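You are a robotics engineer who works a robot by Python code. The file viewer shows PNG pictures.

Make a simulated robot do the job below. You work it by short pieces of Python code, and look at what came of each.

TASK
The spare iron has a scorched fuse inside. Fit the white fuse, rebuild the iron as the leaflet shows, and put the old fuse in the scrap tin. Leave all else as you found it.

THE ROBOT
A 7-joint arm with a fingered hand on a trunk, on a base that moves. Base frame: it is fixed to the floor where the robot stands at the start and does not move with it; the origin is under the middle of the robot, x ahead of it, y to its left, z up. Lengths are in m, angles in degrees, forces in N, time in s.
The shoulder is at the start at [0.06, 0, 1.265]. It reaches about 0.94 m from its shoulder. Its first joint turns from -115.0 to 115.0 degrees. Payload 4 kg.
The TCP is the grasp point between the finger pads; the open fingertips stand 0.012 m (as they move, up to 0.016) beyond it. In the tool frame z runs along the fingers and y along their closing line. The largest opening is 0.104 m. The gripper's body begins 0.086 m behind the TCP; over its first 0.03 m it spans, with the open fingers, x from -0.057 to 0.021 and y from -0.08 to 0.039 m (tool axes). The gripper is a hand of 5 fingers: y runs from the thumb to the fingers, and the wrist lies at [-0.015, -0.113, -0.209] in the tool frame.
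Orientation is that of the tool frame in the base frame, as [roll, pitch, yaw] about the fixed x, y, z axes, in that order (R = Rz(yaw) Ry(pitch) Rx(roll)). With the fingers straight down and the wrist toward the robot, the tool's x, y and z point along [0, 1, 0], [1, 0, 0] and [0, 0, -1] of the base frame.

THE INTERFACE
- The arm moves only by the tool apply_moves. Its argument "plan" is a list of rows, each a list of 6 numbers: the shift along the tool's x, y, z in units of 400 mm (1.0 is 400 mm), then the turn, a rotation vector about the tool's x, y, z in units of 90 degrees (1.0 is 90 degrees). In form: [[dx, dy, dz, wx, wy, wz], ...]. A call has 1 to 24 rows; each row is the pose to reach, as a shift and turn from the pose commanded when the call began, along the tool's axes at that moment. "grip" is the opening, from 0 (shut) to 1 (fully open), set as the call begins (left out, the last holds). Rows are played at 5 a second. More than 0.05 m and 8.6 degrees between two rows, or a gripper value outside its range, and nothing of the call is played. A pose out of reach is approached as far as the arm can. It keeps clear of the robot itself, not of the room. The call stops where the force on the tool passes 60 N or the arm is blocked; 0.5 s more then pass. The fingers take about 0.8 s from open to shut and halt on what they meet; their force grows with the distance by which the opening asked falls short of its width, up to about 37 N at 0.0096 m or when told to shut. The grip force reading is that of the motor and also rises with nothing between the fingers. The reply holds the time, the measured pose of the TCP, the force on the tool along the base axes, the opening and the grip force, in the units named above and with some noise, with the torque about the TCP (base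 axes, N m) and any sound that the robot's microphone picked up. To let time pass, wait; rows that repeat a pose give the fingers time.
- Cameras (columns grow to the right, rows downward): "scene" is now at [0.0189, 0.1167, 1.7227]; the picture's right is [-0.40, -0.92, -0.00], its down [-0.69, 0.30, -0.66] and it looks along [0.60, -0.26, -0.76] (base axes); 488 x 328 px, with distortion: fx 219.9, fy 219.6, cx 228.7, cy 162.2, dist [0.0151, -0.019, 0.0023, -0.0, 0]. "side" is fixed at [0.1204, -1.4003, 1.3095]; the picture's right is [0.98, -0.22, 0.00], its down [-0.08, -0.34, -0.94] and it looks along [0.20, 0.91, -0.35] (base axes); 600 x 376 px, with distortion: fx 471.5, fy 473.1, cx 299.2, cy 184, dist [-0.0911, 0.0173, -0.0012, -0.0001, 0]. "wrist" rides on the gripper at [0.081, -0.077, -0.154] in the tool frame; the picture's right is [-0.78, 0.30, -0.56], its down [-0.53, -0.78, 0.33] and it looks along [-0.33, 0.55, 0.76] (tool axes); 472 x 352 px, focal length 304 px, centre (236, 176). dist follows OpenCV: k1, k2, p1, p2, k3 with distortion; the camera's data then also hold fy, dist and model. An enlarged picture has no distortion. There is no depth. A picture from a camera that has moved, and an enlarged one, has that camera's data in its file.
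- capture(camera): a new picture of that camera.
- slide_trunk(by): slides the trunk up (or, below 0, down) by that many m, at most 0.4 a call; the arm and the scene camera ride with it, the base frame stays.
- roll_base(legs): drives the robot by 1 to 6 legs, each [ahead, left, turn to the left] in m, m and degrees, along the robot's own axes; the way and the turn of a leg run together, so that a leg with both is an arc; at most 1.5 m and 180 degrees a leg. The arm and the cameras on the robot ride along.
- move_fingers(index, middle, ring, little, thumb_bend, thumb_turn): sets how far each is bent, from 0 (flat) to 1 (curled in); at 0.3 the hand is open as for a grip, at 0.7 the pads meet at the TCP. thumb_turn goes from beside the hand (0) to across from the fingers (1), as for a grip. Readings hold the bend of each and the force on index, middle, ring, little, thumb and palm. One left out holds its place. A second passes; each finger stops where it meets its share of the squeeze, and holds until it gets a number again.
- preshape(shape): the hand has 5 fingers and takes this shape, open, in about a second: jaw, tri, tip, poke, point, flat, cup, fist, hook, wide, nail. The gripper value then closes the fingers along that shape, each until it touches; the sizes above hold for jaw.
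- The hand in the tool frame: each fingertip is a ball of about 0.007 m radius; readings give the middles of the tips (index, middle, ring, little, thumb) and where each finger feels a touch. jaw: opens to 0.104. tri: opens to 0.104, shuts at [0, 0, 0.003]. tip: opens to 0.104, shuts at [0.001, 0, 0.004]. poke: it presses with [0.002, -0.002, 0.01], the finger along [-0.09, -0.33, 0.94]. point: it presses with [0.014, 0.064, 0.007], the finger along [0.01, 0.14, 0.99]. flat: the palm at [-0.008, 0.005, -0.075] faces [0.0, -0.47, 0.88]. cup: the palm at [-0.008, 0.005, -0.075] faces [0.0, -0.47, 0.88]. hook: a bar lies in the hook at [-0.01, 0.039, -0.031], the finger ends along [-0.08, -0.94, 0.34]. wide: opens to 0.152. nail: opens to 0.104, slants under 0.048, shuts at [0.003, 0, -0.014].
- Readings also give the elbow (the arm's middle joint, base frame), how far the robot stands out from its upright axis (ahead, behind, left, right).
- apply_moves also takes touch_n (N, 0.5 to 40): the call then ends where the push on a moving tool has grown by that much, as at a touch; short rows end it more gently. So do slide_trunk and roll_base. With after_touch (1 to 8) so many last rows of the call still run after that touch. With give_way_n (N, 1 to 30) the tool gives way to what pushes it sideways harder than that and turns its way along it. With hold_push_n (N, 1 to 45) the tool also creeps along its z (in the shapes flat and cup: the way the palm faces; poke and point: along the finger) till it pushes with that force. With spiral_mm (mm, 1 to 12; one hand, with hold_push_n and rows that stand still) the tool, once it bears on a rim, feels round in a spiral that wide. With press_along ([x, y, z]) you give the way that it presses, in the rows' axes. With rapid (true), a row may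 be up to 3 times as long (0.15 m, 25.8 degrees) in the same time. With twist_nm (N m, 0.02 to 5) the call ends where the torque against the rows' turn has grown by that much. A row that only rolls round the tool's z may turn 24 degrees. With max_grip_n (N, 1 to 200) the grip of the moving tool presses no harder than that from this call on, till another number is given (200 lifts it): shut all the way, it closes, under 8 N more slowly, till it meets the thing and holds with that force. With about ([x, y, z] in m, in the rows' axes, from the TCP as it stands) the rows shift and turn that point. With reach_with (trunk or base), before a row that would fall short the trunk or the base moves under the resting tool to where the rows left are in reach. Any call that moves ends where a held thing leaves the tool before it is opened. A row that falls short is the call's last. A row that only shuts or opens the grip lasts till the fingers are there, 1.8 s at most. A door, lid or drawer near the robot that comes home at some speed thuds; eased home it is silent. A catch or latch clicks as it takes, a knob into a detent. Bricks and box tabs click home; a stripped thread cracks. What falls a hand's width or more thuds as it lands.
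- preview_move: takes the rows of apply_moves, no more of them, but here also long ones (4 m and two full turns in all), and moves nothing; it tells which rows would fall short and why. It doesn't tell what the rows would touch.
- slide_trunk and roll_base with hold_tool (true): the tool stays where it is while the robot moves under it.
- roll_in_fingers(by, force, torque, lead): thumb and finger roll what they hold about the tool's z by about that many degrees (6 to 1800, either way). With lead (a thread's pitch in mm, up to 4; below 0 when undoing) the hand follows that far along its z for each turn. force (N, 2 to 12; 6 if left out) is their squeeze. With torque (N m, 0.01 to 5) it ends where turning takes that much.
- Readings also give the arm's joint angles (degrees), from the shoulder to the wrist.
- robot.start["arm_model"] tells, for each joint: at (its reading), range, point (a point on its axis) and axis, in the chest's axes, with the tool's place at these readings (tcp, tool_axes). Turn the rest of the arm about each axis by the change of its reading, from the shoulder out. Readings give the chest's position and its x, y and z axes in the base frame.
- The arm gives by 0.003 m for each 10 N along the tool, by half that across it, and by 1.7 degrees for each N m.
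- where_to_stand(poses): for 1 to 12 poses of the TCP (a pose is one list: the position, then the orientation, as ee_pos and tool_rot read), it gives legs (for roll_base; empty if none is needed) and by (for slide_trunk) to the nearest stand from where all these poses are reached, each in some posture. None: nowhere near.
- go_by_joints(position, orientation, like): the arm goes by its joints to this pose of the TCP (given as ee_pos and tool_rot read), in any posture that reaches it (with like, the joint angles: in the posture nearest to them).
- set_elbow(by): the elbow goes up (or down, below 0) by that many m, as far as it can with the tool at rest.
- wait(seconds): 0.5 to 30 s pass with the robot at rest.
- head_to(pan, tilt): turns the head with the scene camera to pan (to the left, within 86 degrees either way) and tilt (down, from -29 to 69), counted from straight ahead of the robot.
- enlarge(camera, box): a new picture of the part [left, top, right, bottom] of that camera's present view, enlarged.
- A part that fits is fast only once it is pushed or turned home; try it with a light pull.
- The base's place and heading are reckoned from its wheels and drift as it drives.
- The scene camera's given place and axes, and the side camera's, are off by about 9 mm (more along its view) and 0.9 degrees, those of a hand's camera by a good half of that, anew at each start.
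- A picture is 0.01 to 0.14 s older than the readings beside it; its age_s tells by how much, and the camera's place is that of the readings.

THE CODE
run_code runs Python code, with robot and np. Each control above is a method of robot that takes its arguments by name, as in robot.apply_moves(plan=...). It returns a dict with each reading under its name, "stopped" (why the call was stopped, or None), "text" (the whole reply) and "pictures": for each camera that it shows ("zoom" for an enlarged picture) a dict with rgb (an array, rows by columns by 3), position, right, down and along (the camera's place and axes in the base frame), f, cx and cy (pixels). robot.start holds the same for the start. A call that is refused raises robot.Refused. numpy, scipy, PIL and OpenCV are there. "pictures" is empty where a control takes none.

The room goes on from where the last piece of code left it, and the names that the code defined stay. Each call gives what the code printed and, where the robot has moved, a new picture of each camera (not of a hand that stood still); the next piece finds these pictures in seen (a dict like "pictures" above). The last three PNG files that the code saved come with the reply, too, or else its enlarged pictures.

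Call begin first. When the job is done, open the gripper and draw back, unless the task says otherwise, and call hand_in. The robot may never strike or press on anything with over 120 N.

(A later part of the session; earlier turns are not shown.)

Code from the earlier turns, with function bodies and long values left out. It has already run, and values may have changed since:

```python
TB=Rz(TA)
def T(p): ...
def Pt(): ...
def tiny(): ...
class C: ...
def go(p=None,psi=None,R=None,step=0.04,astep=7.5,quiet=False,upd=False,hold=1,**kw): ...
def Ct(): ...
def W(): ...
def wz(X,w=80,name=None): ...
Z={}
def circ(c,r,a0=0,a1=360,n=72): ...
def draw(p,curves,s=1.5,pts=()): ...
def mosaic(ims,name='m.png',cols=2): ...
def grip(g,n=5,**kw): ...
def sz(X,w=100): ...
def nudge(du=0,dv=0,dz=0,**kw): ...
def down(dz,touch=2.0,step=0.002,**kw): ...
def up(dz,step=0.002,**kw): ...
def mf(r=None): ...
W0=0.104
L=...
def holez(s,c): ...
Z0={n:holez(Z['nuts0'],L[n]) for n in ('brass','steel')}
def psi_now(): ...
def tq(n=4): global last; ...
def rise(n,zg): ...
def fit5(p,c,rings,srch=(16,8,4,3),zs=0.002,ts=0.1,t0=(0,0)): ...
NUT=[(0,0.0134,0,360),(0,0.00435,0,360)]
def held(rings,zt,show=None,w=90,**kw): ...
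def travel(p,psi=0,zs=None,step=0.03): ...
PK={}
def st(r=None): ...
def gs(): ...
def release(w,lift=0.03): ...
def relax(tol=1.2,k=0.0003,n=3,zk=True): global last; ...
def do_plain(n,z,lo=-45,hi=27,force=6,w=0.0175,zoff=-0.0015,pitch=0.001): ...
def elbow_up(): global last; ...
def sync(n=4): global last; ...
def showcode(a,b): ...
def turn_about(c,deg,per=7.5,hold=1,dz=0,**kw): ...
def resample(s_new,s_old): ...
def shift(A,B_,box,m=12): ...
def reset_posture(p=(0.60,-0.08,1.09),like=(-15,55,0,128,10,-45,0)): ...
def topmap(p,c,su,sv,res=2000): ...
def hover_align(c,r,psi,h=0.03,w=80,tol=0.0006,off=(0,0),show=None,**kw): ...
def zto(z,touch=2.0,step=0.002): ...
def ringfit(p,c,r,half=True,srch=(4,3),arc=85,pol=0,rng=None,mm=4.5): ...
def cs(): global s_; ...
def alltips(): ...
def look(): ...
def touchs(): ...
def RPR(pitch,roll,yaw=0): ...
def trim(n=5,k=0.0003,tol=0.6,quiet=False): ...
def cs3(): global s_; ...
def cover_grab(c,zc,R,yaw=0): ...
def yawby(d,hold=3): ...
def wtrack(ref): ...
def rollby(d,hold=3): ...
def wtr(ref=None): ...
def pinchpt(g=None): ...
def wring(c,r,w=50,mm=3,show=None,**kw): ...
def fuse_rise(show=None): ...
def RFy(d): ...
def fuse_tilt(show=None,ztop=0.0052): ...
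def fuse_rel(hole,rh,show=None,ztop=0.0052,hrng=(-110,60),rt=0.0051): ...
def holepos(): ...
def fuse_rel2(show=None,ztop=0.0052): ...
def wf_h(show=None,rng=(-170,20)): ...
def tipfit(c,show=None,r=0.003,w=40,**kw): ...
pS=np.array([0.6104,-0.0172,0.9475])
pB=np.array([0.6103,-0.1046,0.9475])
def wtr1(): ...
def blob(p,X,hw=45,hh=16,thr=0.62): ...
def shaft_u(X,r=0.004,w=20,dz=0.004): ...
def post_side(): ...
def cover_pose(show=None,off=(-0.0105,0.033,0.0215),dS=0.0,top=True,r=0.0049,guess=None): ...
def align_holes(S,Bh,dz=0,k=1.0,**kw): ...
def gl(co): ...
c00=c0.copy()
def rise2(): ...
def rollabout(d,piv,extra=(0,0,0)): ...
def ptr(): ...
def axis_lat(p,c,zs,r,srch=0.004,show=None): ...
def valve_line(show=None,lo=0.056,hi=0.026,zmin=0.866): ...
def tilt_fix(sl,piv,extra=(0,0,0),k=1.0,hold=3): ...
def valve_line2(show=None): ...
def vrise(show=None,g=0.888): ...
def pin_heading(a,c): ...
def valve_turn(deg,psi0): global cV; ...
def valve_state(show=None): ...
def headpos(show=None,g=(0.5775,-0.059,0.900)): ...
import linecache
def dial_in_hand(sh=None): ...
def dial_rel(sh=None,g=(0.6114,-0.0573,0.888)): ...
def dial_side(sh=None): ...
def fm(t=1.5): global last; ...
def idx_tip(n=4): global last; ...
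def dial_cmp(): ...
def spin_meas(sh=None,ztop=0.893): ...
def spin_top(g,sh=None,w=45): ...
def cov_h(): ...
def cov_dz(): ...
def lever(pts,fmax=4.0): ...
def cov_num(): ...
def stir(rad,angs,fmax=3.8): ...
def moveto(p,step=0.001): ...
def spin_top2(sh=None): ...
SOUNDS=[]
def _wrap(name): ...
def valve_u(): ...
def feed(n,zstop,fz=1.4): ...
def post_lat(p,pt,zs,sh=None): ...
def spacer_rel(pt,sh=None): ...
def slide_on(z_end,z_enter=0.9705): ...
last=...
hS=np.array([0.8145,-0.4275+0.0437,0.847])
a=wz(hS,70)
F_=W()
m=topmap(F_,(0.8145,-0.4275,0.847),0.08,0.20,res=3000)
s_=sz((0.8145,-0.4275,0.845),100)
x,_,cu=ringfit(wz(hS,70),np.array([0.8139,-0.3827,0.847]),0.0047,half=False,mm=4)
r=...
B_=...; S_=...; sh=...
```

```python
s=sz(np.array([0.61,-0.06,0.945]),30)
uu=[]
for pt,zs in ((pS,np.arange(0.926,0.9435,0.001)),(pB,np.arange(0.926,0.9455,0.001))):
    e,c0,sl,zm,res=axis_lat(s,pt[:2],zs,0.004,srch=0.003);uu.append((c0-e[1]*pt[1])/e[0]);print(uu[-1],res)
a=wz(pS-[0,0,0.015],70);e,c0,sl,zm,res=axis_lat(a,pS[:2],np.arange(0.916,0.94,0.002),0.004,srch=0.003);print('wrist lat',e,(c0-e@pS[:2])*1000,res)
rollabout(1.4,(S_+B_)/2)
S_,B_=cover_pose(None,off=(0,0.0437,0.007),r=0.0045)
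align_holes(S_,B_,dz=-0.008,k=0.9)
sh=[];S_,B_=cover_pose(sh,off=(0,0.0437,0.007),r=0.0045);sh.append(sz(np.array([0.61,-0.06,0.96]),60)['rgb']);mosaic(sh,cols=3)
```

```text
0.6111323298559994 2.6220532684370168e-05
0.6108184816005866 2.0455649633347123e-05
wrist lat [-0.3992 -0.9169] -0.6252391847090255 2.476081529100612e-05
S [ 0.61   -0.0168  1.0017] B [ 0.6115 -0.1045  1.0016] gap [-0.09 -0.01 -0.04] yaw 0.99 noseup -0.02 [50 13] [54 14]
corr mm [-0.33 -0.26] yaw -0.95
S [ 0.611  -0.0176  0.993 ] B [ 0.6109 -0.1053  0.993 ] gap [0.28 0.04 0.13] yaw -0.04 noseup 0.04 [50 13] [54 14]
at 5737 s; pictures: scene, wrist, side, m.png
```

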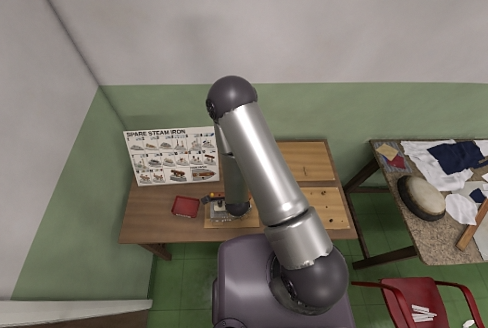

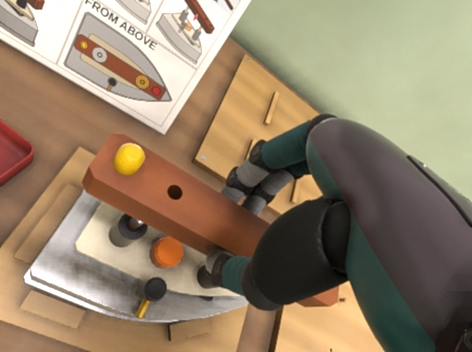

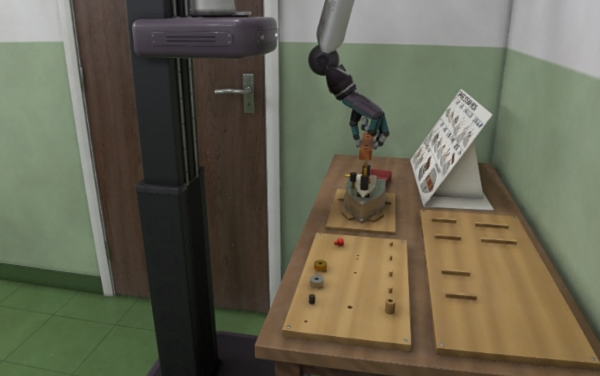

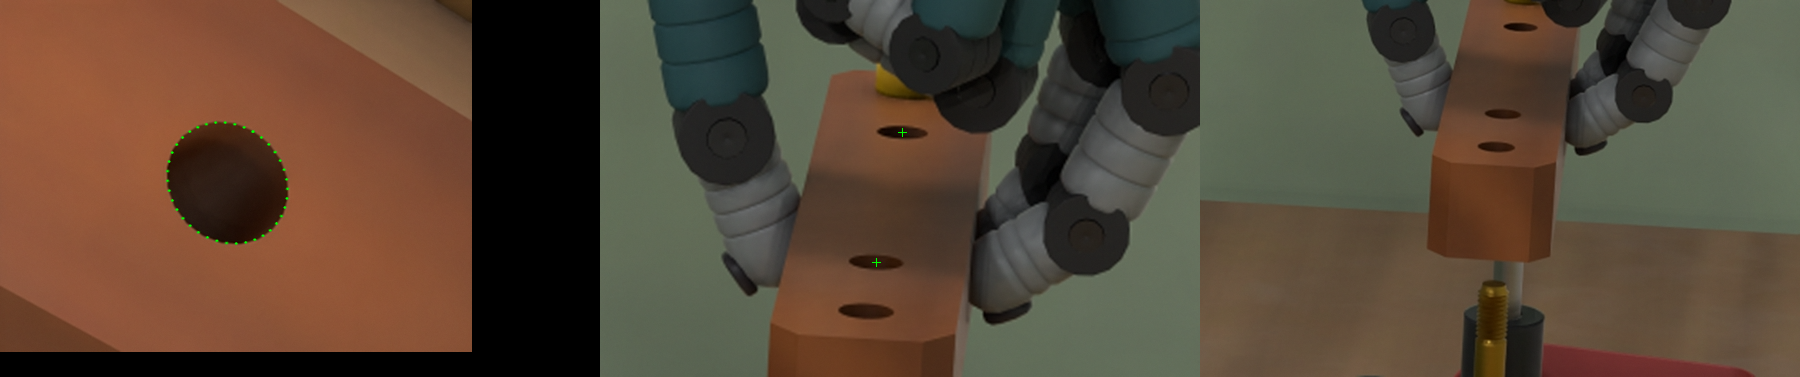

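```python
r=go(Ct()+[0.0001,0.0005,-0.016],step=0.002,touch_n=2,quiet=True,hold=3)
SS=[]
for k in range(2):
    last=robot.wait(seconds=0.5);SS.append(cover_pose(None,off=(0,0.0437,0.007),r=0.0045))
S_=np.mean([q[0] for q in SS],0);B_=np.mean([q[1] for q in SS],0)
d=(np.array([0.6111,-0.0170])-S_[:2]+np.array([0.6108,-0.1047])-B_[:2])/2;print(d*1000)
if np.linalg.norm(d)>0.0003: nudge(d[0]*0.7,d[1]*0.7,0,hold=3)
r=down(0.011,touch=1.8,step=0.0007);print(fm(0.5),tq(3))
sh=[];S_,B_=cover_pose(sh,off=(0,0.0437,0.007),r=0.0045);sh.append(sz(np.array([0.61,-0.06,0.95]),60)['rgb']);mosaic(sh,cols=3)
```

```text
S [ 0.6104 -0.0173  0.9774] B [ 0.6101 -0.105   0.978 ] gap [-0.39 -0.06 -0.18] yaw -0.23 noseup 0.37 [50 14] [54 15]
S [ 0.6105 -0.0173  0.9775] B [ 0.6101 -0.105   0.978 ] gap [-0.37 -0.06 -0.17] yaw -0.22 noseup 0.35 [49 13] [53 15]
[0.6752 0.2964]
t 5745.4  | P [ 0.611  -0.0611  0.9607] rv [ 1.4 -0.1 -0.8] F [-0.3 -0.  -1.5] w 0.0241 ff [5.2, 4.8, 0.0, 0.0, 10.1, 0.0] []
[ 0.08 -0.12 -1.23] [ 0.022 -0.001  0.007]
S [ 0.6117 -0.0168  0.9662] B [ 0.6107 -0.1044  0.9668] gap [-0.39 -0.07 -0.19] yaw -0.65 noseup 0.42 [49 14] [54 15]
at 5747 s; pictures: scene, wrist, side, m.png
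```

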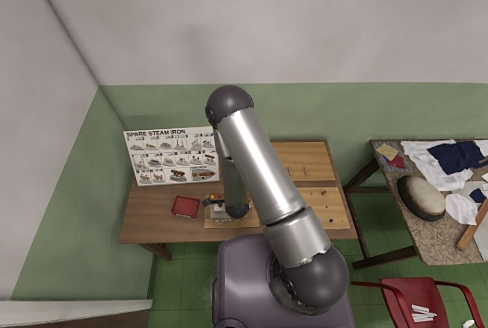

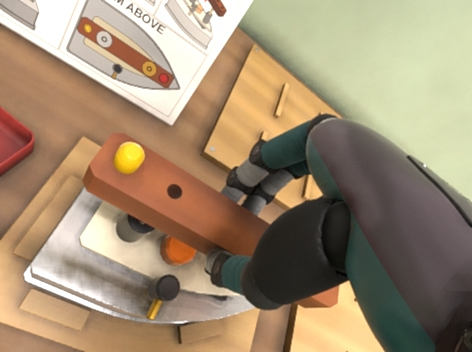

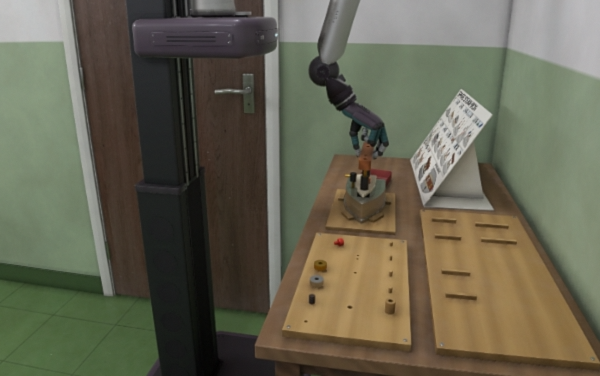

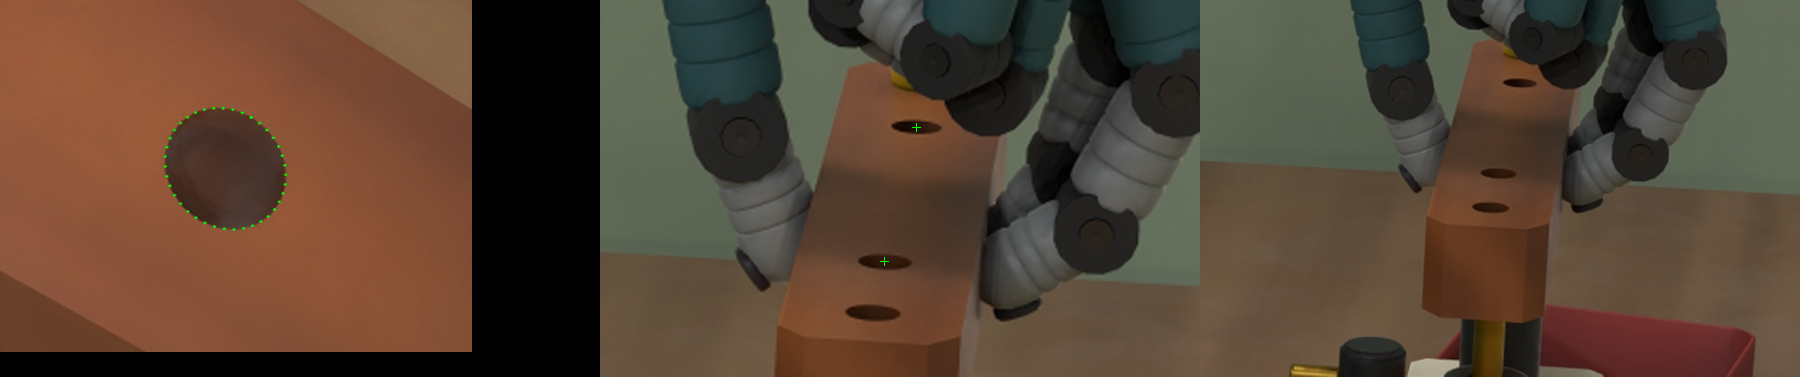

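```python
for k in range(8):
    r=go(Ct()-[0,0,0.005],step=0.001,touch_n=2.0,quiet=True,hold=3)
    if r['stopped']: print(fm(0.5),Pt());break
    trim(quiet=True,n=2);print(Ct().round(4),mf(),last['finger forces'][4])
    if mf()[2]>0.3: break
sh=[];S_,B_=cover_pose(sh,off=(0,0.0437,0.006),r=0.0045)
mosaic([sz((0.611,-0.06,0.925),45)['rgb'],Z['handle_home'][1]['rgb']]);print(SOUNDS[-1])
```

```text
[ 0.6111 -0.0608  0.9553] [-0.28 -0.32 -0.61] 10.2
[ 0.6111 -0.0608  0.9503] [ 0.1   0.05 -0.73] 10.1
[ 0.6111 -0.0608  0.9453] [-0.5   0.05 -0.98] 10.0
[ 0.6111 -0.0608  0.9403] [-0.32 -0.16 -0.55] 10.1
[ 0.6111 -0.0608  0.9353] [-0.26  0.01 -1.03] 9.7
[ 0.6111 -0.0608  0.9303] [-0.32 -0.28 -0.34] 9.8
t 5759.2 stopped in row 4: the force on the | P [ 0.6106 -0.0602  0.9289] rv [ 1.4 -0.1 -0.8] F [-0.5 -0.5 -1. ] w 0.0242 ff [5.4, 4.3, 0.0, 0.1, 9.8, 0.1] []
[-0.27  0.13 -0.35] [ 0.6106 -0.0602  0.9289]
S [ 0.6139 -0.0163  0.9352] B [ 0.6092 -0.1039  0.936 ] gap [-3.39 -0.6  -1.61] yaw -3.04 noseup 0.52 [9 9] [54 26]
(5535.7, 'apply_moves', 'snap')
at 5760 s; pictures: scene, wrist, side, m.png
```

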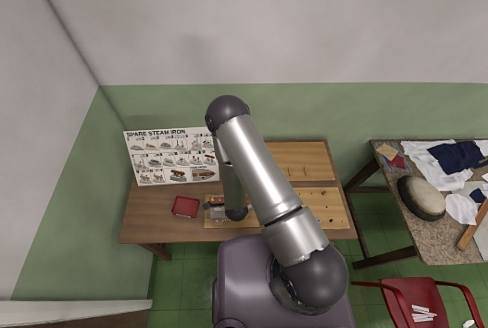

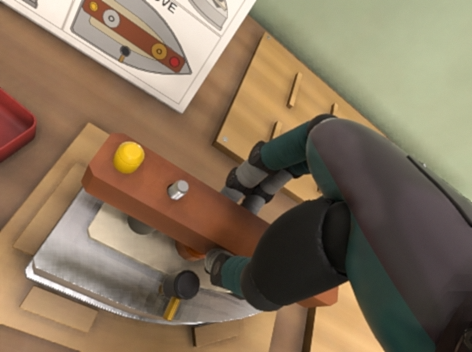

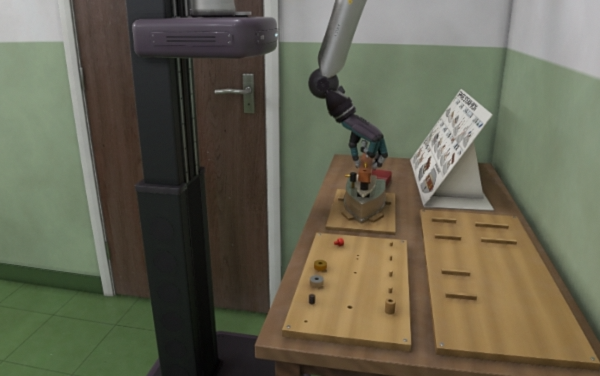

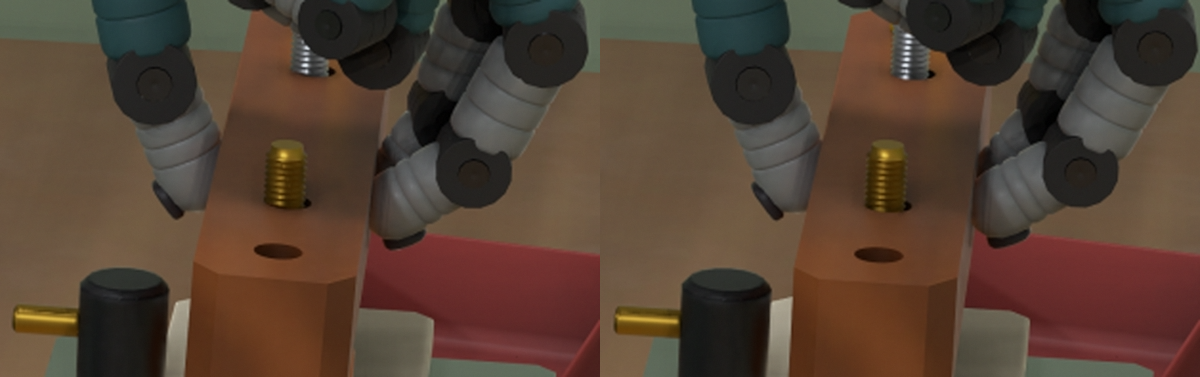

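```python
for k in range(4):
    nudge(0,0,-0.0006,hold=3);print(mf())
    if mf()[2]>1.2: break
release(0.042,0.05)
old=Z['handle_home'][1];new=resample(sz((0.611,-0.06,0.925),45),old)
for nm,box in dict(plughole=(245,240,315,272),postB=(260,130,315,180),front=(190,262,360,300)).items(): print(nm,shift(old['rgb'],new,box))
print(L,PK.keys());tiny()
```

```text
[-0.01 -0.05  1.12]
[-0.59  0.85  3.37]
plughole (np.float64(-7.43), np.float64(-1.61), 0.99)
postB (np.float64(-0.17), np.float64(0.08), 0.96)
front (np.float64(-7.81), np.float64(-1.63), 0.91)
{'brass': array([ 0.611 , -0.1044,  0.9496]), 'steel': array([ 0.6111, -0.0167,  0.9494]), 'valve': array([ 0.577 , -0.0575,  0.9015]), 'redhole': array([ 0.6104, -0.1338,  0.936 ]), 'yellow': array([0.612 , 0.0135, 0.95  ]), 'peg1': array([ 0.6848, -0.286 ,  0.8137]), 'peg2': array([ 0.6845, -0.3496,  0.8137]), 'peg3': array([ 0.6844, -0.4135,  0.8137]), 'peg4': array([ 0.684 , -0.4736,  0.8137]), 'pin1': array([ 0.5436, -0.4134,  0.8137]), 'pin2': array([ 0.5436, -0.4736,  0.8137]), 'fuse': array([ 0.6139, -0.4113,  0.8137])} dict_keys(['brass', 'steel', 'handle', 'sp_b', 'sp_s', 'dial', 'valve', 'plate_home', 'plate_tip', 'plate', 'cover_home', 'cover_home2', 'cover_tip', 'cover_park', 'fuse_home', 'fuse_pop', 'fuse_al'])
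at 5768 s; pictures: scene, wrist, side, t.png
```

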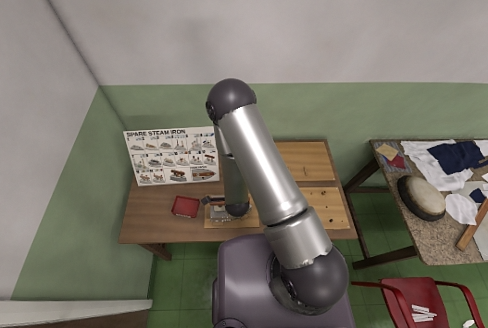

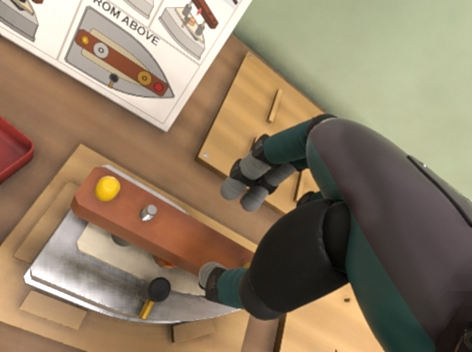

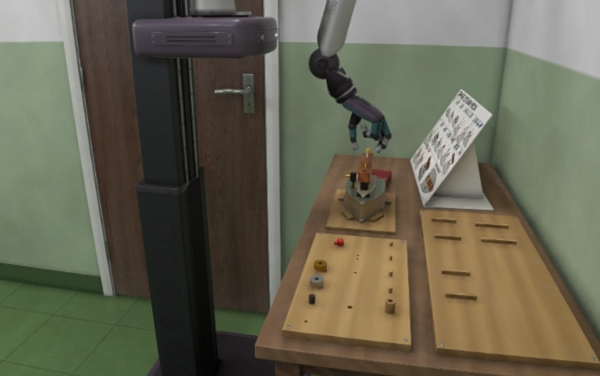

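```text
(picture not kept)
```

```python
old=Z['nuts0'];new=resample(sz(c00,50),old)
o2=Z['orig_side'];o2=o2[1] if isinstance(o2,(tuple,list)) else o2
mosaic([old['rgb'],new,o2['rgb'],resample(sz(np.array([0.61,-0.06,0.91]),110),o2)])
for nm,box in dict(front=(190,262,360,300),valve=(98,308,190,345)).items(): print(nm,shift(old['rgb'],new,box))
idx=[int(k[4:]) for k in linecache.cache if k.startswith('code') and k[4:].isdigit() and ("PK['brass']=" in ''.join(linecache.cache[k][2]) or "PK['steel']=" in ''.join(linecache.cache[k][2]))]
print(idx);showcode(idx[0]-3,idx[0]+1);showcode(idx[1]-3,idx[1]+1)
```

```text
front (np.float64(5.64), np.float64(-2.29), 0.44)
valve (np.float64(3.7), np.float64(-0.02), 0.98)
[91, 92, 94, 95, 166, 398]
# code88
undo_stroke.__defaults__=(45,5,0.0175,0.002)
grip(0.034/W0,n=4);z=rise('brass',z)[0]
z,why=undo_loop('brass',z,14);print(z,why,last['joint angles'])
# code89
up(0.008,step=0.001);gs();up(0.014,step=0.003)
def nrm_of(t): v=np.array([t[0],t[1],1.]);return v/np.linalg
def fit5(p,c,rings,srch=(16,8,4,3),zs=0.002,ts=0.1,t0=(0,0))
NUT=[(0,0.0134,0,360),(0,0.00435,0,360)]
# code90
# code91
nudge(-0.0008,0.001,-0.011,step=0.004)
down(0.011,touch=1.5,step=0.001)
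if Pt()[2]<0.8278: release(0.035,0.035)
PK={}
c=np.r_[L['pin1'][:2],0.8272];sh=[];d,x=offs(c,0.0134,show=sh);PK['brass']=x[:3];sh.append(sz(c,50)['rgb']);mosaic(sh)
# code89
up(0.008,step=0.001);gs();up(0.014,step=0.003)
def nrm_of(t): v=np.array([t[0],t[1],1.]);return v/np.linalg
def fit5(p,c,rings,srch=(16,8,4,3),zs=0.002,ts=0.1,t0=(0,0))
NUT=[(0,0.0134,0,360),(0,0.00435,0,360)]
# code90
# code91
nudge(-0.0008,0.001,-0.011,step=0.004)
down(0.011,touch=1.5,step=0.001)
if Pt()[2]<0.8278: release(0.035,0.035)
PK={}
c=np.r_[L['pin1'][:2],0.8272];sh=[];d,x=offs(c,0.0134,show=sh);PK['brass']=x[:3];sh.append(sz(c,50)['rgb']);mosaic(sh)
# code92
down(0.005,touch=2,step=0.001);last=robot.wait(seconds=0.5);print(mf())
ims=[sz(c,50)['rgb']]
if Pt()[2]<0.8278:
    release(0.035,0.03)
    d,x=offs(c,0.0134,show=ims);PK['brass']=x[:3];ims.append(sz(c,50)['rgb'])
at 5768 s; pictures: m.png
```

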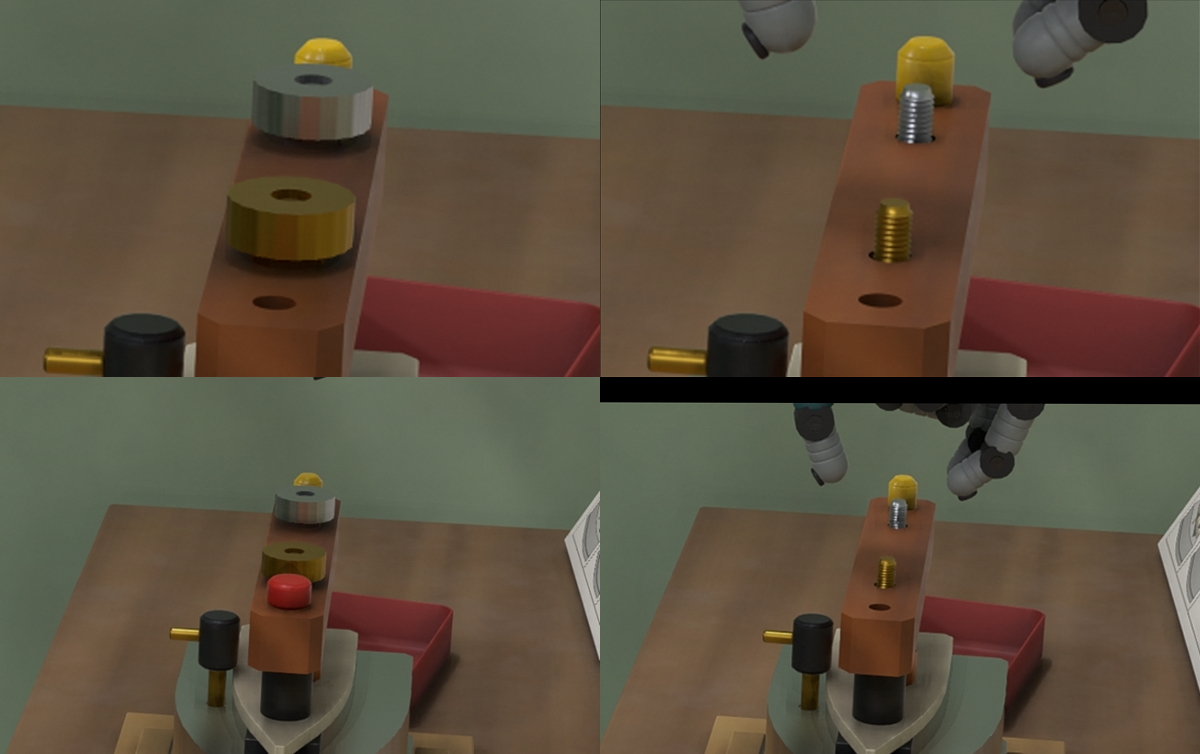

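```python
def pick_nut(c,psi,sh=None):
    grip(0.037/W0,n=3,max_grip_n=5)
    travel((c[0],c[1],0.872),psi,zs=1.01,step=0.03);print(last['joint angles'],T(last['elbow']))
    c=hover_align(c,0.0134,psi,w=100)
    zto(c[2]+0.014,step=0.003);c=hover_align(c,0.0134,psi,w=100,off=(0,0.0008),show=sh)
    r=zto(0.8270,step=0.001)
    grip(0.026/W0,n=4,max_grip_n=5);grip(0.0175/W0,n=6);gs();zg=Ct()[2]
    if last['finger forces'][4]<1.2: print('no grip');return False
    for dz in (0.005,0.025):
        r=up(dz,step=0.002,touch_n=3)
        if r['stopped']: st();return False
    gs();return zg
up(0.03,step=0.01);go((0.60,-0.12,1.03),10,upd=True,quiet=True);elbow_up()
sh=[];zg=pick_nut(np.array([0.5445,-0.475,0.8272]),27,sh);print(zg)
hn=held(NUT,-0.001,sh);sh.append(sz(Pt(),50)['rgb']);mosaic(sh,cols=3)
```

```text
elbow [-15.9, 59.7, -1.9, 136.0, 2.1, -52.7, 3.7] [ 0.58 -0.12  1.57] 
[36.8, 92.7, -29.0, 90.5, -70.4, -65.0, 10.8] [ 0.5659 -0.4134  1.3867]
align res mm [ 0.3  -0.14] target [ 0.5456 -0.4741  0.8272]
t 5780.3  | P [ 0.5443 -0.4758  0.8402] rv [ 0.2  0.1 26.8] F [ 0.4 -0.   0. ] w 0.0372 ff [0.0, 0.0, 0.0, 0.0, 0.0, 0.0] []
align res mm [-0.13  0.37] target [ 0.5452 -0.4735  0.8272]
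t 5784.2  | P [ 0.5438 -0.4736  0.827 ] rv [ 0.1  0.2 26.8] F [-0.3 -1.5  0.1] w 0.0372 ff [0.0, 0.0, 0.0, 0.0, 0.0, 0.0] []
w 0.0198 ff [2.1, 2.5, 0.1, 0.0, 3.6, 0.0] F [0.11 0.12 0.17] [[7.5, 16.5, 3.9], [-8.2, 18.0, 3.8], [0.1, -18.1, 3.6]]
w 0.0197 ff [1.8, 2.5, 0.0, 0.0, 3.9, 0.0] F [ 0.    0.04 -0.32] [[7.5, 16.5, 3.9], [-8.2, 18.0, 3.8], [0.1, -18.1, 3.6]]
0.827320000035809
held: top in tool [-0.9  1.6  0.2] tilt(u,v) deg [-0.2  1.8] res 0.05
at 5792 s; pictures: scene, wrist, side, m.png
```

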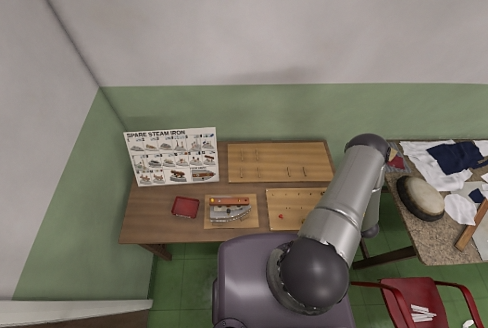

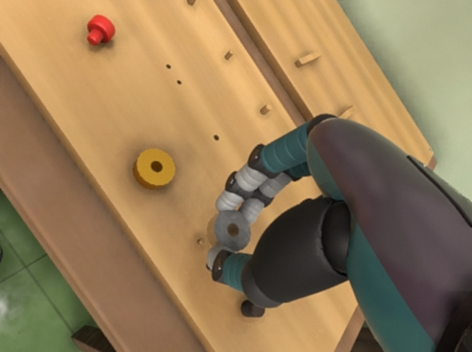

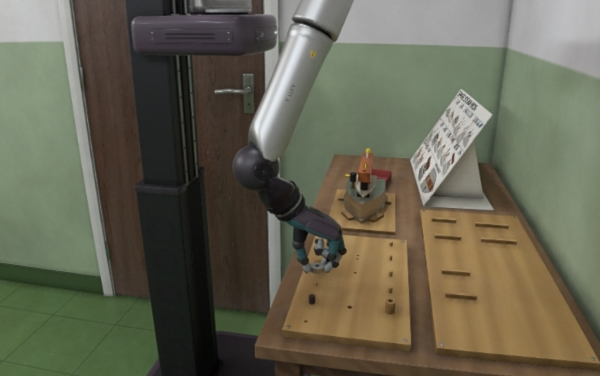

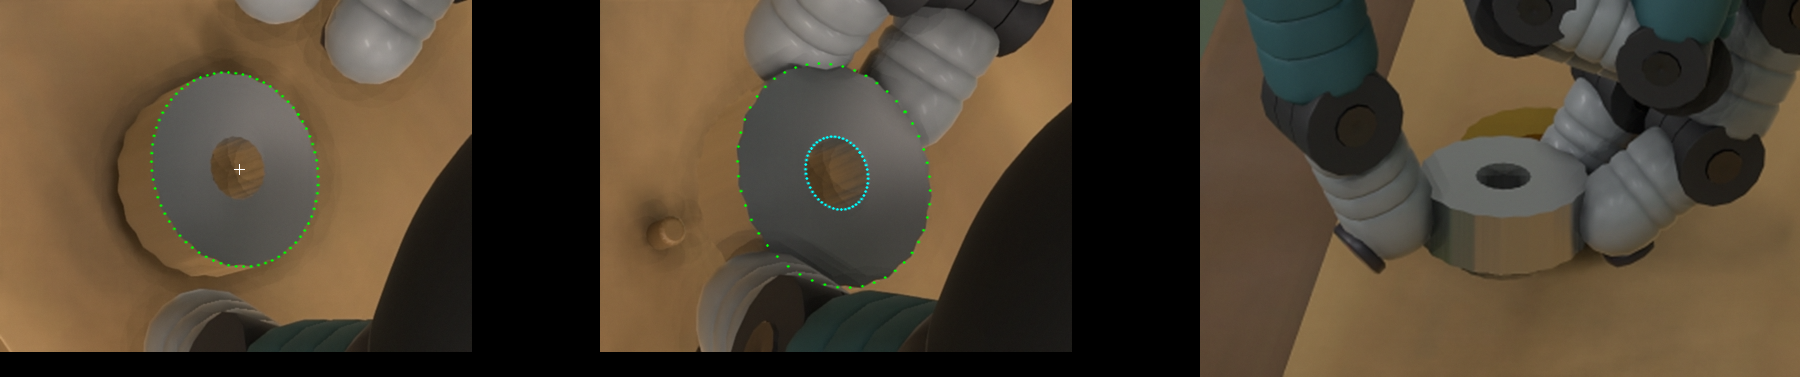

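```python
up(0.04,step=0.005,touch_n=3)
travel((pS[0]-0.0005,pS[1],0.987),27,zs=1.02,step=0.022);sync(3);gs();print(last['joint angles'],T(last['elbow']))
def nut_rel(pt,sh=None,zt=0.0):
    P=Pt();Rt=TB.T@C.R;ct=P+Rt@[0,0.001,zt];mid=(ct+pt)/2
    a=wz(mid+[0,0,0.006],135);s=sz(mid,36)
    A=[];b=[]
    c5,n5,e5,cur=fit5(a,ct,NUT)
    for p,zs in ((a,np.arange(0.938,0.9455,0.001)),(s,np.arange(0.9375,0.9455,0.001))):
        if p is a:
            xu,e,c3=ringfit(p,ct,0.00435,half=False,mm=4);xo,e,c1=ringfit(p,ct,0.0134,half=False,mm=4)
        else:
            xu=holez(s,ct) if False else ringfit(p,ct,0.00435,half=False,mm=5)[0];c3=circ(xu,0.00435,n=30)
            xo,e,c1=ringfit(p,ct,0.0134,half=False,mm=5)
        e1,c0=post_lat(p,pt,zs);xt=np.r_[pt[:2]+e1*(c0-pt[:2]@e1),pt[2]]
        A.append(e1);b.append((xt-xu)[:2]@e1);print('  hole/outer lat %.2f %.2f'%((xt-xu)[:2]@e1*1000,(xt-xo)[:2]@e1*1000))
        if sh is not None: sh.append(draw(p,[c1,np.array([xt+np.r_[e1*q,-z] for q in(-0.004,0.004) for z in np.arange(0.001,0.011,0.001)]),c3],1.3))
    d=np.linalg.solve(np.array(A),b)
    print('offset mm',(d*1000).round(2),'tilt deg',np.degrees(n5[:2]).round(1));return d,n5[:2],ct
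sh=[];d,sl,ct=nut_rel(pS,sh);mosaic(sh)
```

```text
w 0.0196 ff [1.7, 2.5, 0.1, 0.1, 3.6, 0.0] F [ 0.16 -0.16 -0.6 ] [[7.5, 16.5, 3.9], [-8.2, 18.0, 3.8], [0.1, -18.1, 3.6]]
[-25.6, 67.4, 2.3, 123.8, 1.9, -48.5, -3.1] [ 0.58   -0.0669  1.5402]
  hole/outer lat -0.62 -0.62
  hole/outer lat 0.02 -1.19
offset mm [-0.01  0.65] tilt deg [-0.8  2.3]
at 5806 s; pictures: scene, wrist, side, m.png
```

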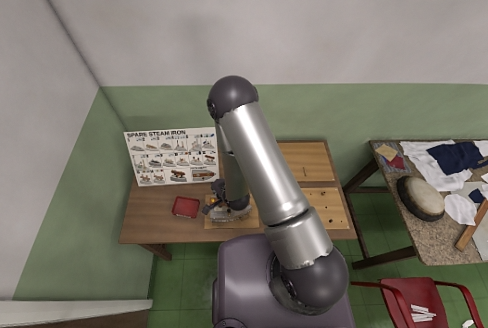

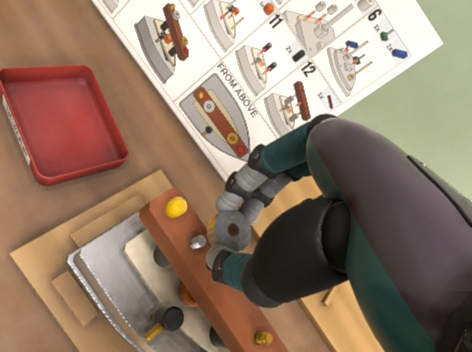

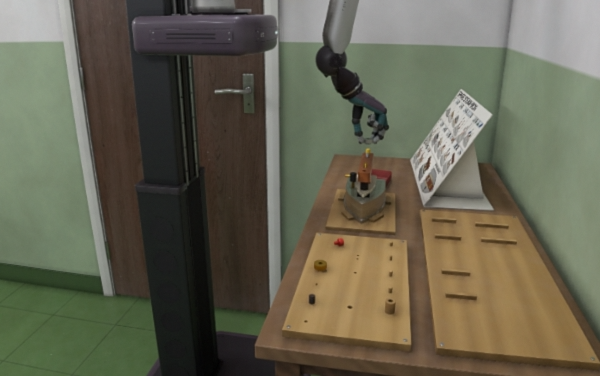

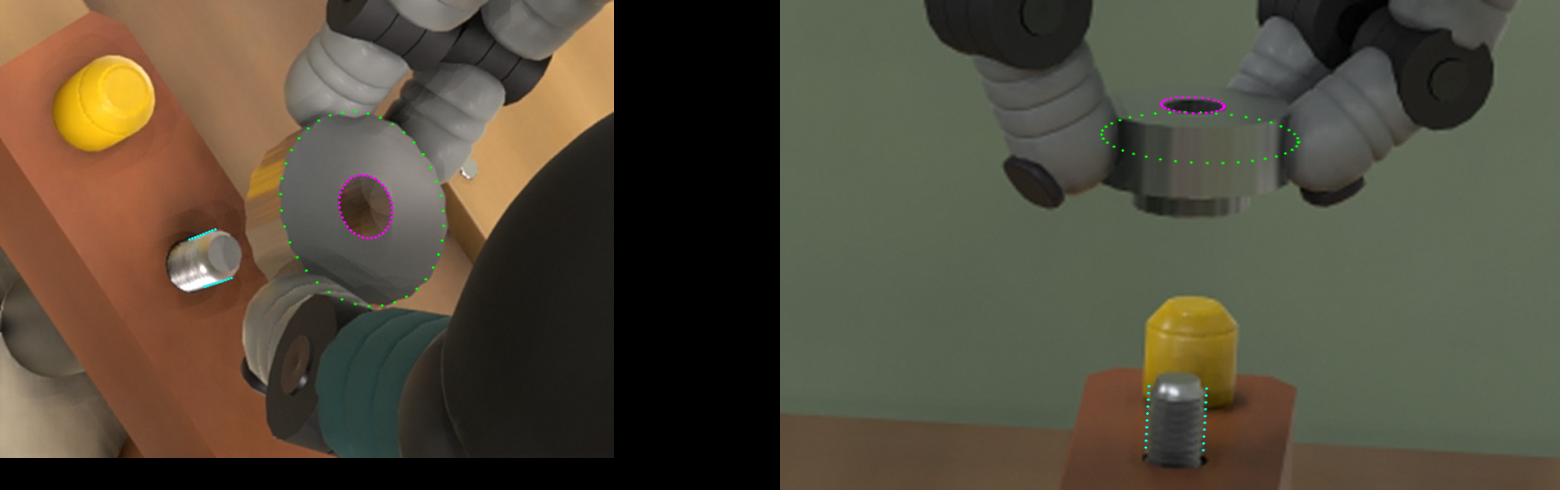

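```python
sl_=np.radians([-1.1,1.8]);cbot=ct-[0,0,0.0135];db=d+sl_*0.0135
tilt_fix(sl_,cbot,(db[0]*0.85,db[1]*0.85,0),k=1.0)
d,sl,ct=nut_rel(pS)
if np.linalg.norm(d)>0.0003: nudge(d[0]*0.7,d[1]*0.7,0,hold=3);d,sl,ct=nut_rel(pS)
if np.linalg.norm(d)<0.0007:
    r=zto(0.9645,step=0.002,touch=1.5)
    if not r['stopped']: r=down(0.012,touch=1.5,step=0.0006)
    print(fm(0.5),Pt(),touchs())
mosaic([wz(Pt(),110)['rgb'],sz(c00,50)['rgb']]);print(SOUNDS[-1])
```

```text
hole/outer lat 0.18 0.11
  hole/outer lat -0.64 -0.54
offset mm [-0.64  0.01] tilt deg [0.5 0.4]
  hole/outer lat -0.09 -0.14
  hole/outer lat 0.35 0.38
offset mm [ 0.35 -0.01] tilt deg [ 0.6 -0.1]
t 5811.2  | P [ 0.609  -0.0169  0.9646] rv [ 2.   0.7 27. ] F [ 0.8 -0.2 -0.4] w 0.0208 ff [1.3, 2.4, 0.0, 0.1, 3.8, 0.0] []
t 5815.9 stopped in row 21: the force on th | P [ 0.6086 -0.0167  0.9551] rv [ 2.   0.7 27. ] F [ 0.1  0.7 -1.5] w 0.0208 ff [1.5, 2.8, 0.0, 0.0, 3.3, 0.0] []
[ 0.45  0.81 -1.44] [ 0.6086 -0.0167  0.9551] ['touch: [[0.0053, 0.0122, 0.0038], [-0.0083, 0.0131, 0.0039], -, -, [-0.0018, -0.0117, 0.003]]']
(5535.7, 'apply_moves', 'snap')
at 5816 s; pictures: scene, wrist, side, m.png
```

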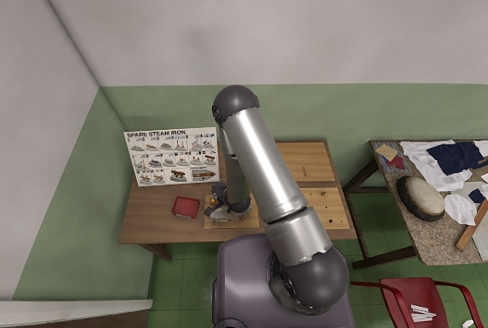

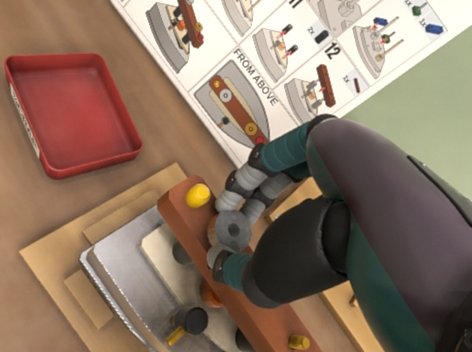

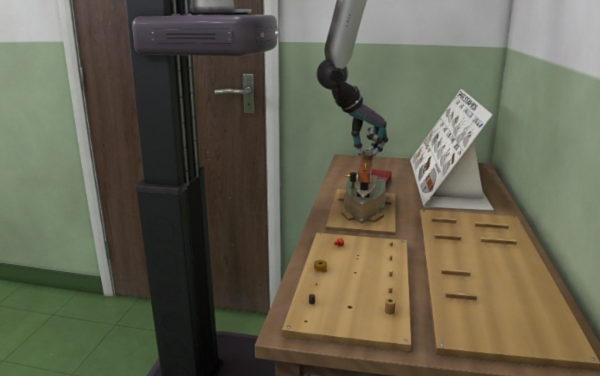

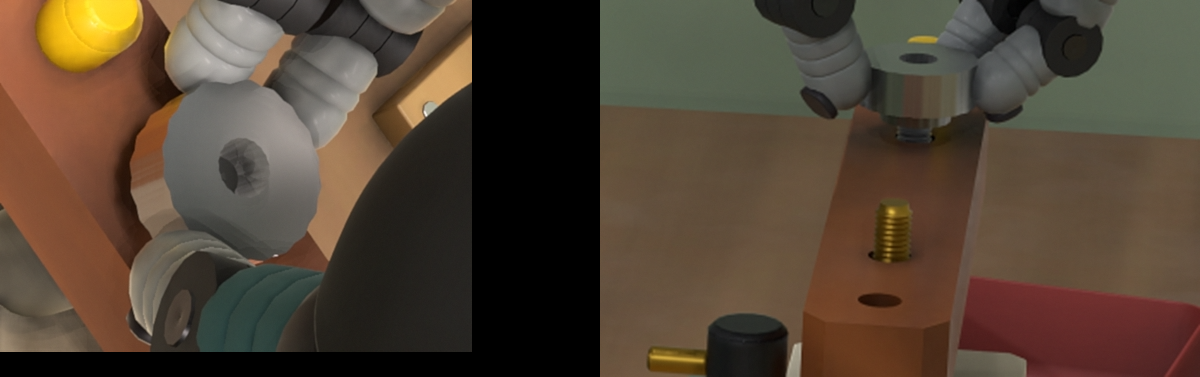

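```python
print(rise('steel',0.955))
nudge(0.0001,0.0002,-0.0008,hold=3);print(mf());trim(n=2)
if mf()[2]<0.5: nudge(0,0,-0.0005,hold=3);print(mf())
ct_,nt_=held(NUT,0.0)
cen=Ct()+TB.T@C.R@np.array([ct_[0],ct_[1],0.0])
for k in range(3):
    r=turn_about(cen,-24,per=8,hold=3,dz=-24/360*0.00125);t_=tq(3);print(mf(),t_,rise('steel',0.955),r.get('heard') or '')
    if np.linalg.norm(mf()[:2])>1.2:
        f=mf();dd=np.r_[np.clip(f[:2]*0.0003,-0.0005,0.0005),0];nudge(*dd,hold=2);cen=cen+dd
    if abs(t_[2])>0.08: break
mosaic([wz(Pt(),110)['rgb'],sz(c00,50)['rgb']]);print(SOUNDS[-1],psi_now())
```

```text
(np.float64(0.9543805099204008), np.float64(4.83), np.float64(0.85))
[0.46 0.4  0.33]
  trim [ 0.08 -0.11 -0.71] [1.3, 2.8, 0.0, 0.0, 3.8, 0.1] [0.62, 0.62, 1.0]
[-0.04 -0.13  1.25]
held: top in tool [-1.6  1.9  0. ] tilt(u,v) deg [0.4 0.2] res 0.06
[ 0.5  -0.92  2.49] [-0.01   0.007  0.033] (np.float64(0.9543136378659662), np.float64(4.76), np.float64(0.9)) 
[ 0.69 -2.49 -0.13] [-0.013 -0.038  0.013] (np.float64(0.9542430222463363), np.float64(4.69), np.float64(0.88)) 
[0.22 0.44 1.77] [-0.021  0.006  0.03 ] (np.float64(0.9541273251504433), np.float64(4.58), np.float64(0.91)) 
(5535.7, 'apply_moves', 'snap') -44.992671228532366
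at 5828 s; pictures: scene, wrist, side, m.png
```

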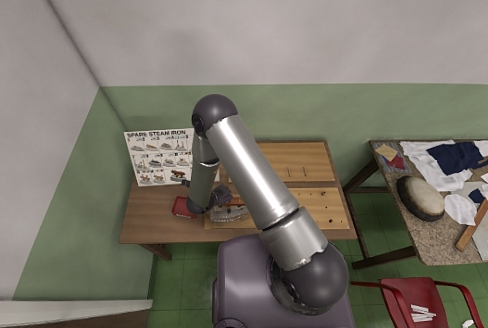

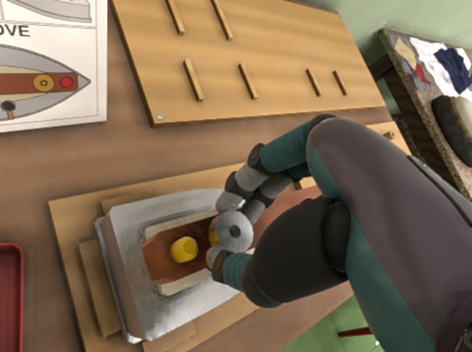

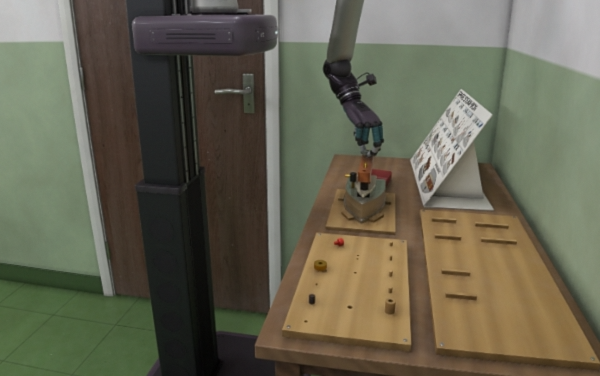

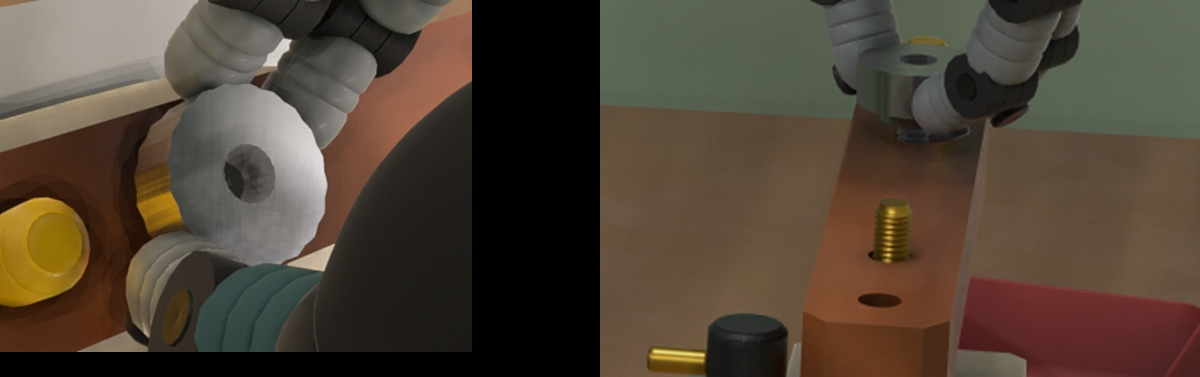

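```python
grip(0.034/W0,n=5)
ref=Z['nuts0'];hh=resample(Z['handle_home'][1],ref)
print('iron shift since nuts0: valve',shift(ref['rgb'],hh,(98,308,190,345)),'pin',shift(ref['rgb'],hh,(40,342,100,374)),'plughole',shift(ref['rgb'],hh,(248,292,302,312)))
z=0.9541
for k in range(6):
    z=do_plain('steel',z,pitch=0.00125)
    if SOUNDS[-1][0]>5600: print(SOUNDS[-1]);break
print(last['joint angles']);mosaic([wz(Pt(),110)['rgb'],sz(c00,50)['rgb']])
```

```text
iron shift since nuts0: valve (np.float64(5.61), np.float64(0.4), 0.96) pin (np.float64(5.85), np.float64(0.74), 0.98) plughole (np.float64(13.67), np.float64(-0.79), 0.97)
F [-1.13 -1.05 -0.01] Tz 0.03 rise 4.39 du 0.81
F [-0.82 -0.7   1.29] Tz 0.01 rise 4.13 du 0.89
F [-1.8  -1.51 -0.14] Tz 0.03 rise 3.92 du 0.68
F [-1.38 -0.81  0.22] Tz 0.033 rise 3.65 du 0.88
F [-2.31 -1.35  0.17] Tz 0.023 rise 3.43 du 0.56
F [-1.41  1.54  0.32] Tz 0.033 rise 3.18 du 0.89
[-40.8, 72.7, 7.2, 106.1, 89.0, -43.9, -1.7]
at 5893 s; pictures: scene, wrist, side, m.png
```

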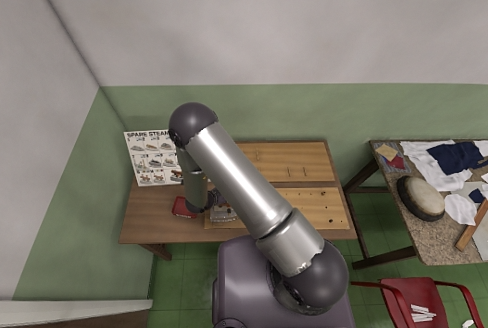

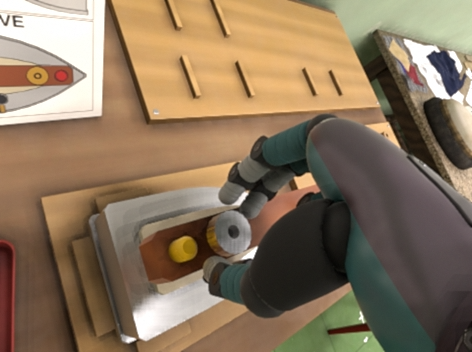

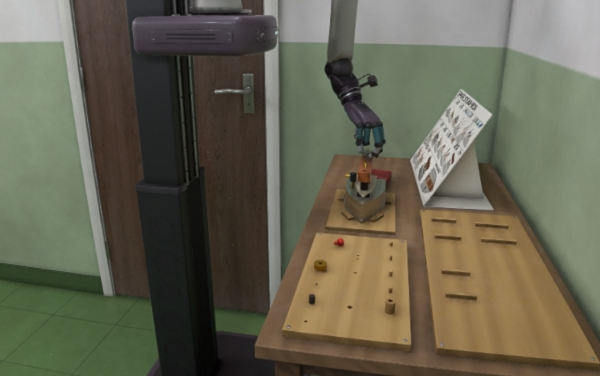

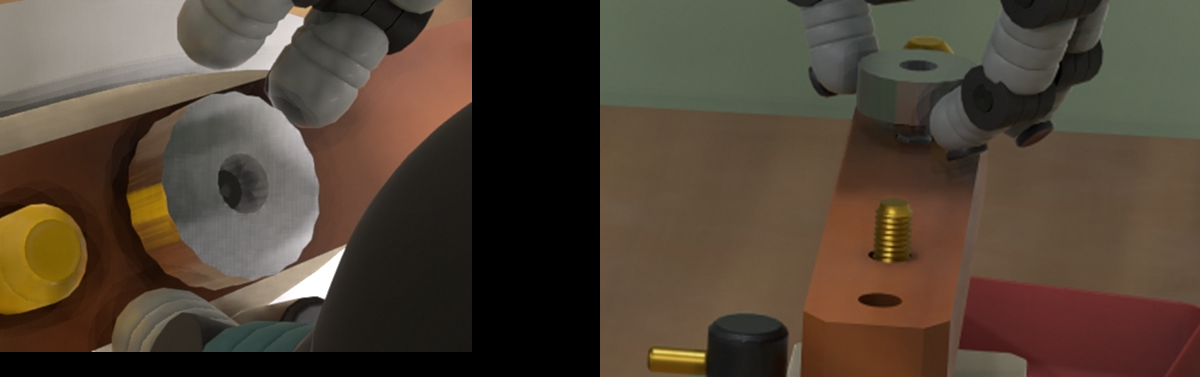

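```python
def run_down(n,z,stop,maxn,lo=-45,hi=27):
    n0=len(SOUNDS)
    for k in range(maxn):
        if k%3==0:
            go(None,0,quiet=True,upd=True);elbow_up()
        z=do_plain(n,z,lo=lo,hi=hi,pitch=0.00125)
        if len(SOUNDS)>n0: print(SOUNDS[n0:]);break
        if (z-Z0[n][2])*1000<stop: break
    return z
z=run_down('steel',z,1.0,10)
print(last['joint angles']);mosaic([wz(Pt(),110)['rgb'],sz(c00,50)['rgb']])
```

```text
elbow [-39.2, 73.1, 0.0, 117.7, 32.0, -45.7, 9.6] [0.55 0.01 1.51] 
F [-0.81 -0.53 -0.02] Tz 0.04 rise 2.97 du 0.59
F [ 0.26 -0.36  1.42] Tz 0.03 rise 2.74 du 0.78
F [-0.54 -0.57  0.47] Tz 0.033 rise 2.5 du 0.84
elbow [-44.6, 73.7, -4.6, 117.5, 30.4, -43.2, 16.1] [0.53 0.03 1.5 ] 
F [-1.14 -0.4   0.98] Tz 0.043 rise 2.26 du 0.88
F [-1.18 -1.28  0.07] Tz 0.017 rise 2.04 du 0.66
F [-3.04  0.03  0.45] Tz 0.027 rise 1.82 du 0.77
elbow [-48.6, 74.3, -7.8, 117.5, 29.7, -42.0, 20.5] [0.51 0.05 1.5 ] 
F [-2.27 -0.07  1.08] Tz 0.01 rise 1.59 du 0.6
F [-2.81 -1.05 -0.15] Tz 0.05 rise 1.37 du 0.75
F [-2.58 -2.19  0.18] Tz 0.017 rise 1.13 du 0.72
elbow [-52.5, 75.0, -11.3, 117.3, 28.0, -39.9, 25.9] [0.49 0.06 1.5 ] 
F [-1.32  1.31 -0.03] Tz 0.037 rise 0.88 du 0.92
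[-58.7, 73.8, -11.4, 105.5, 106.0, -26.3, -6.8]
at 6004 s; pictures: scene, wrist, side, m.png
```

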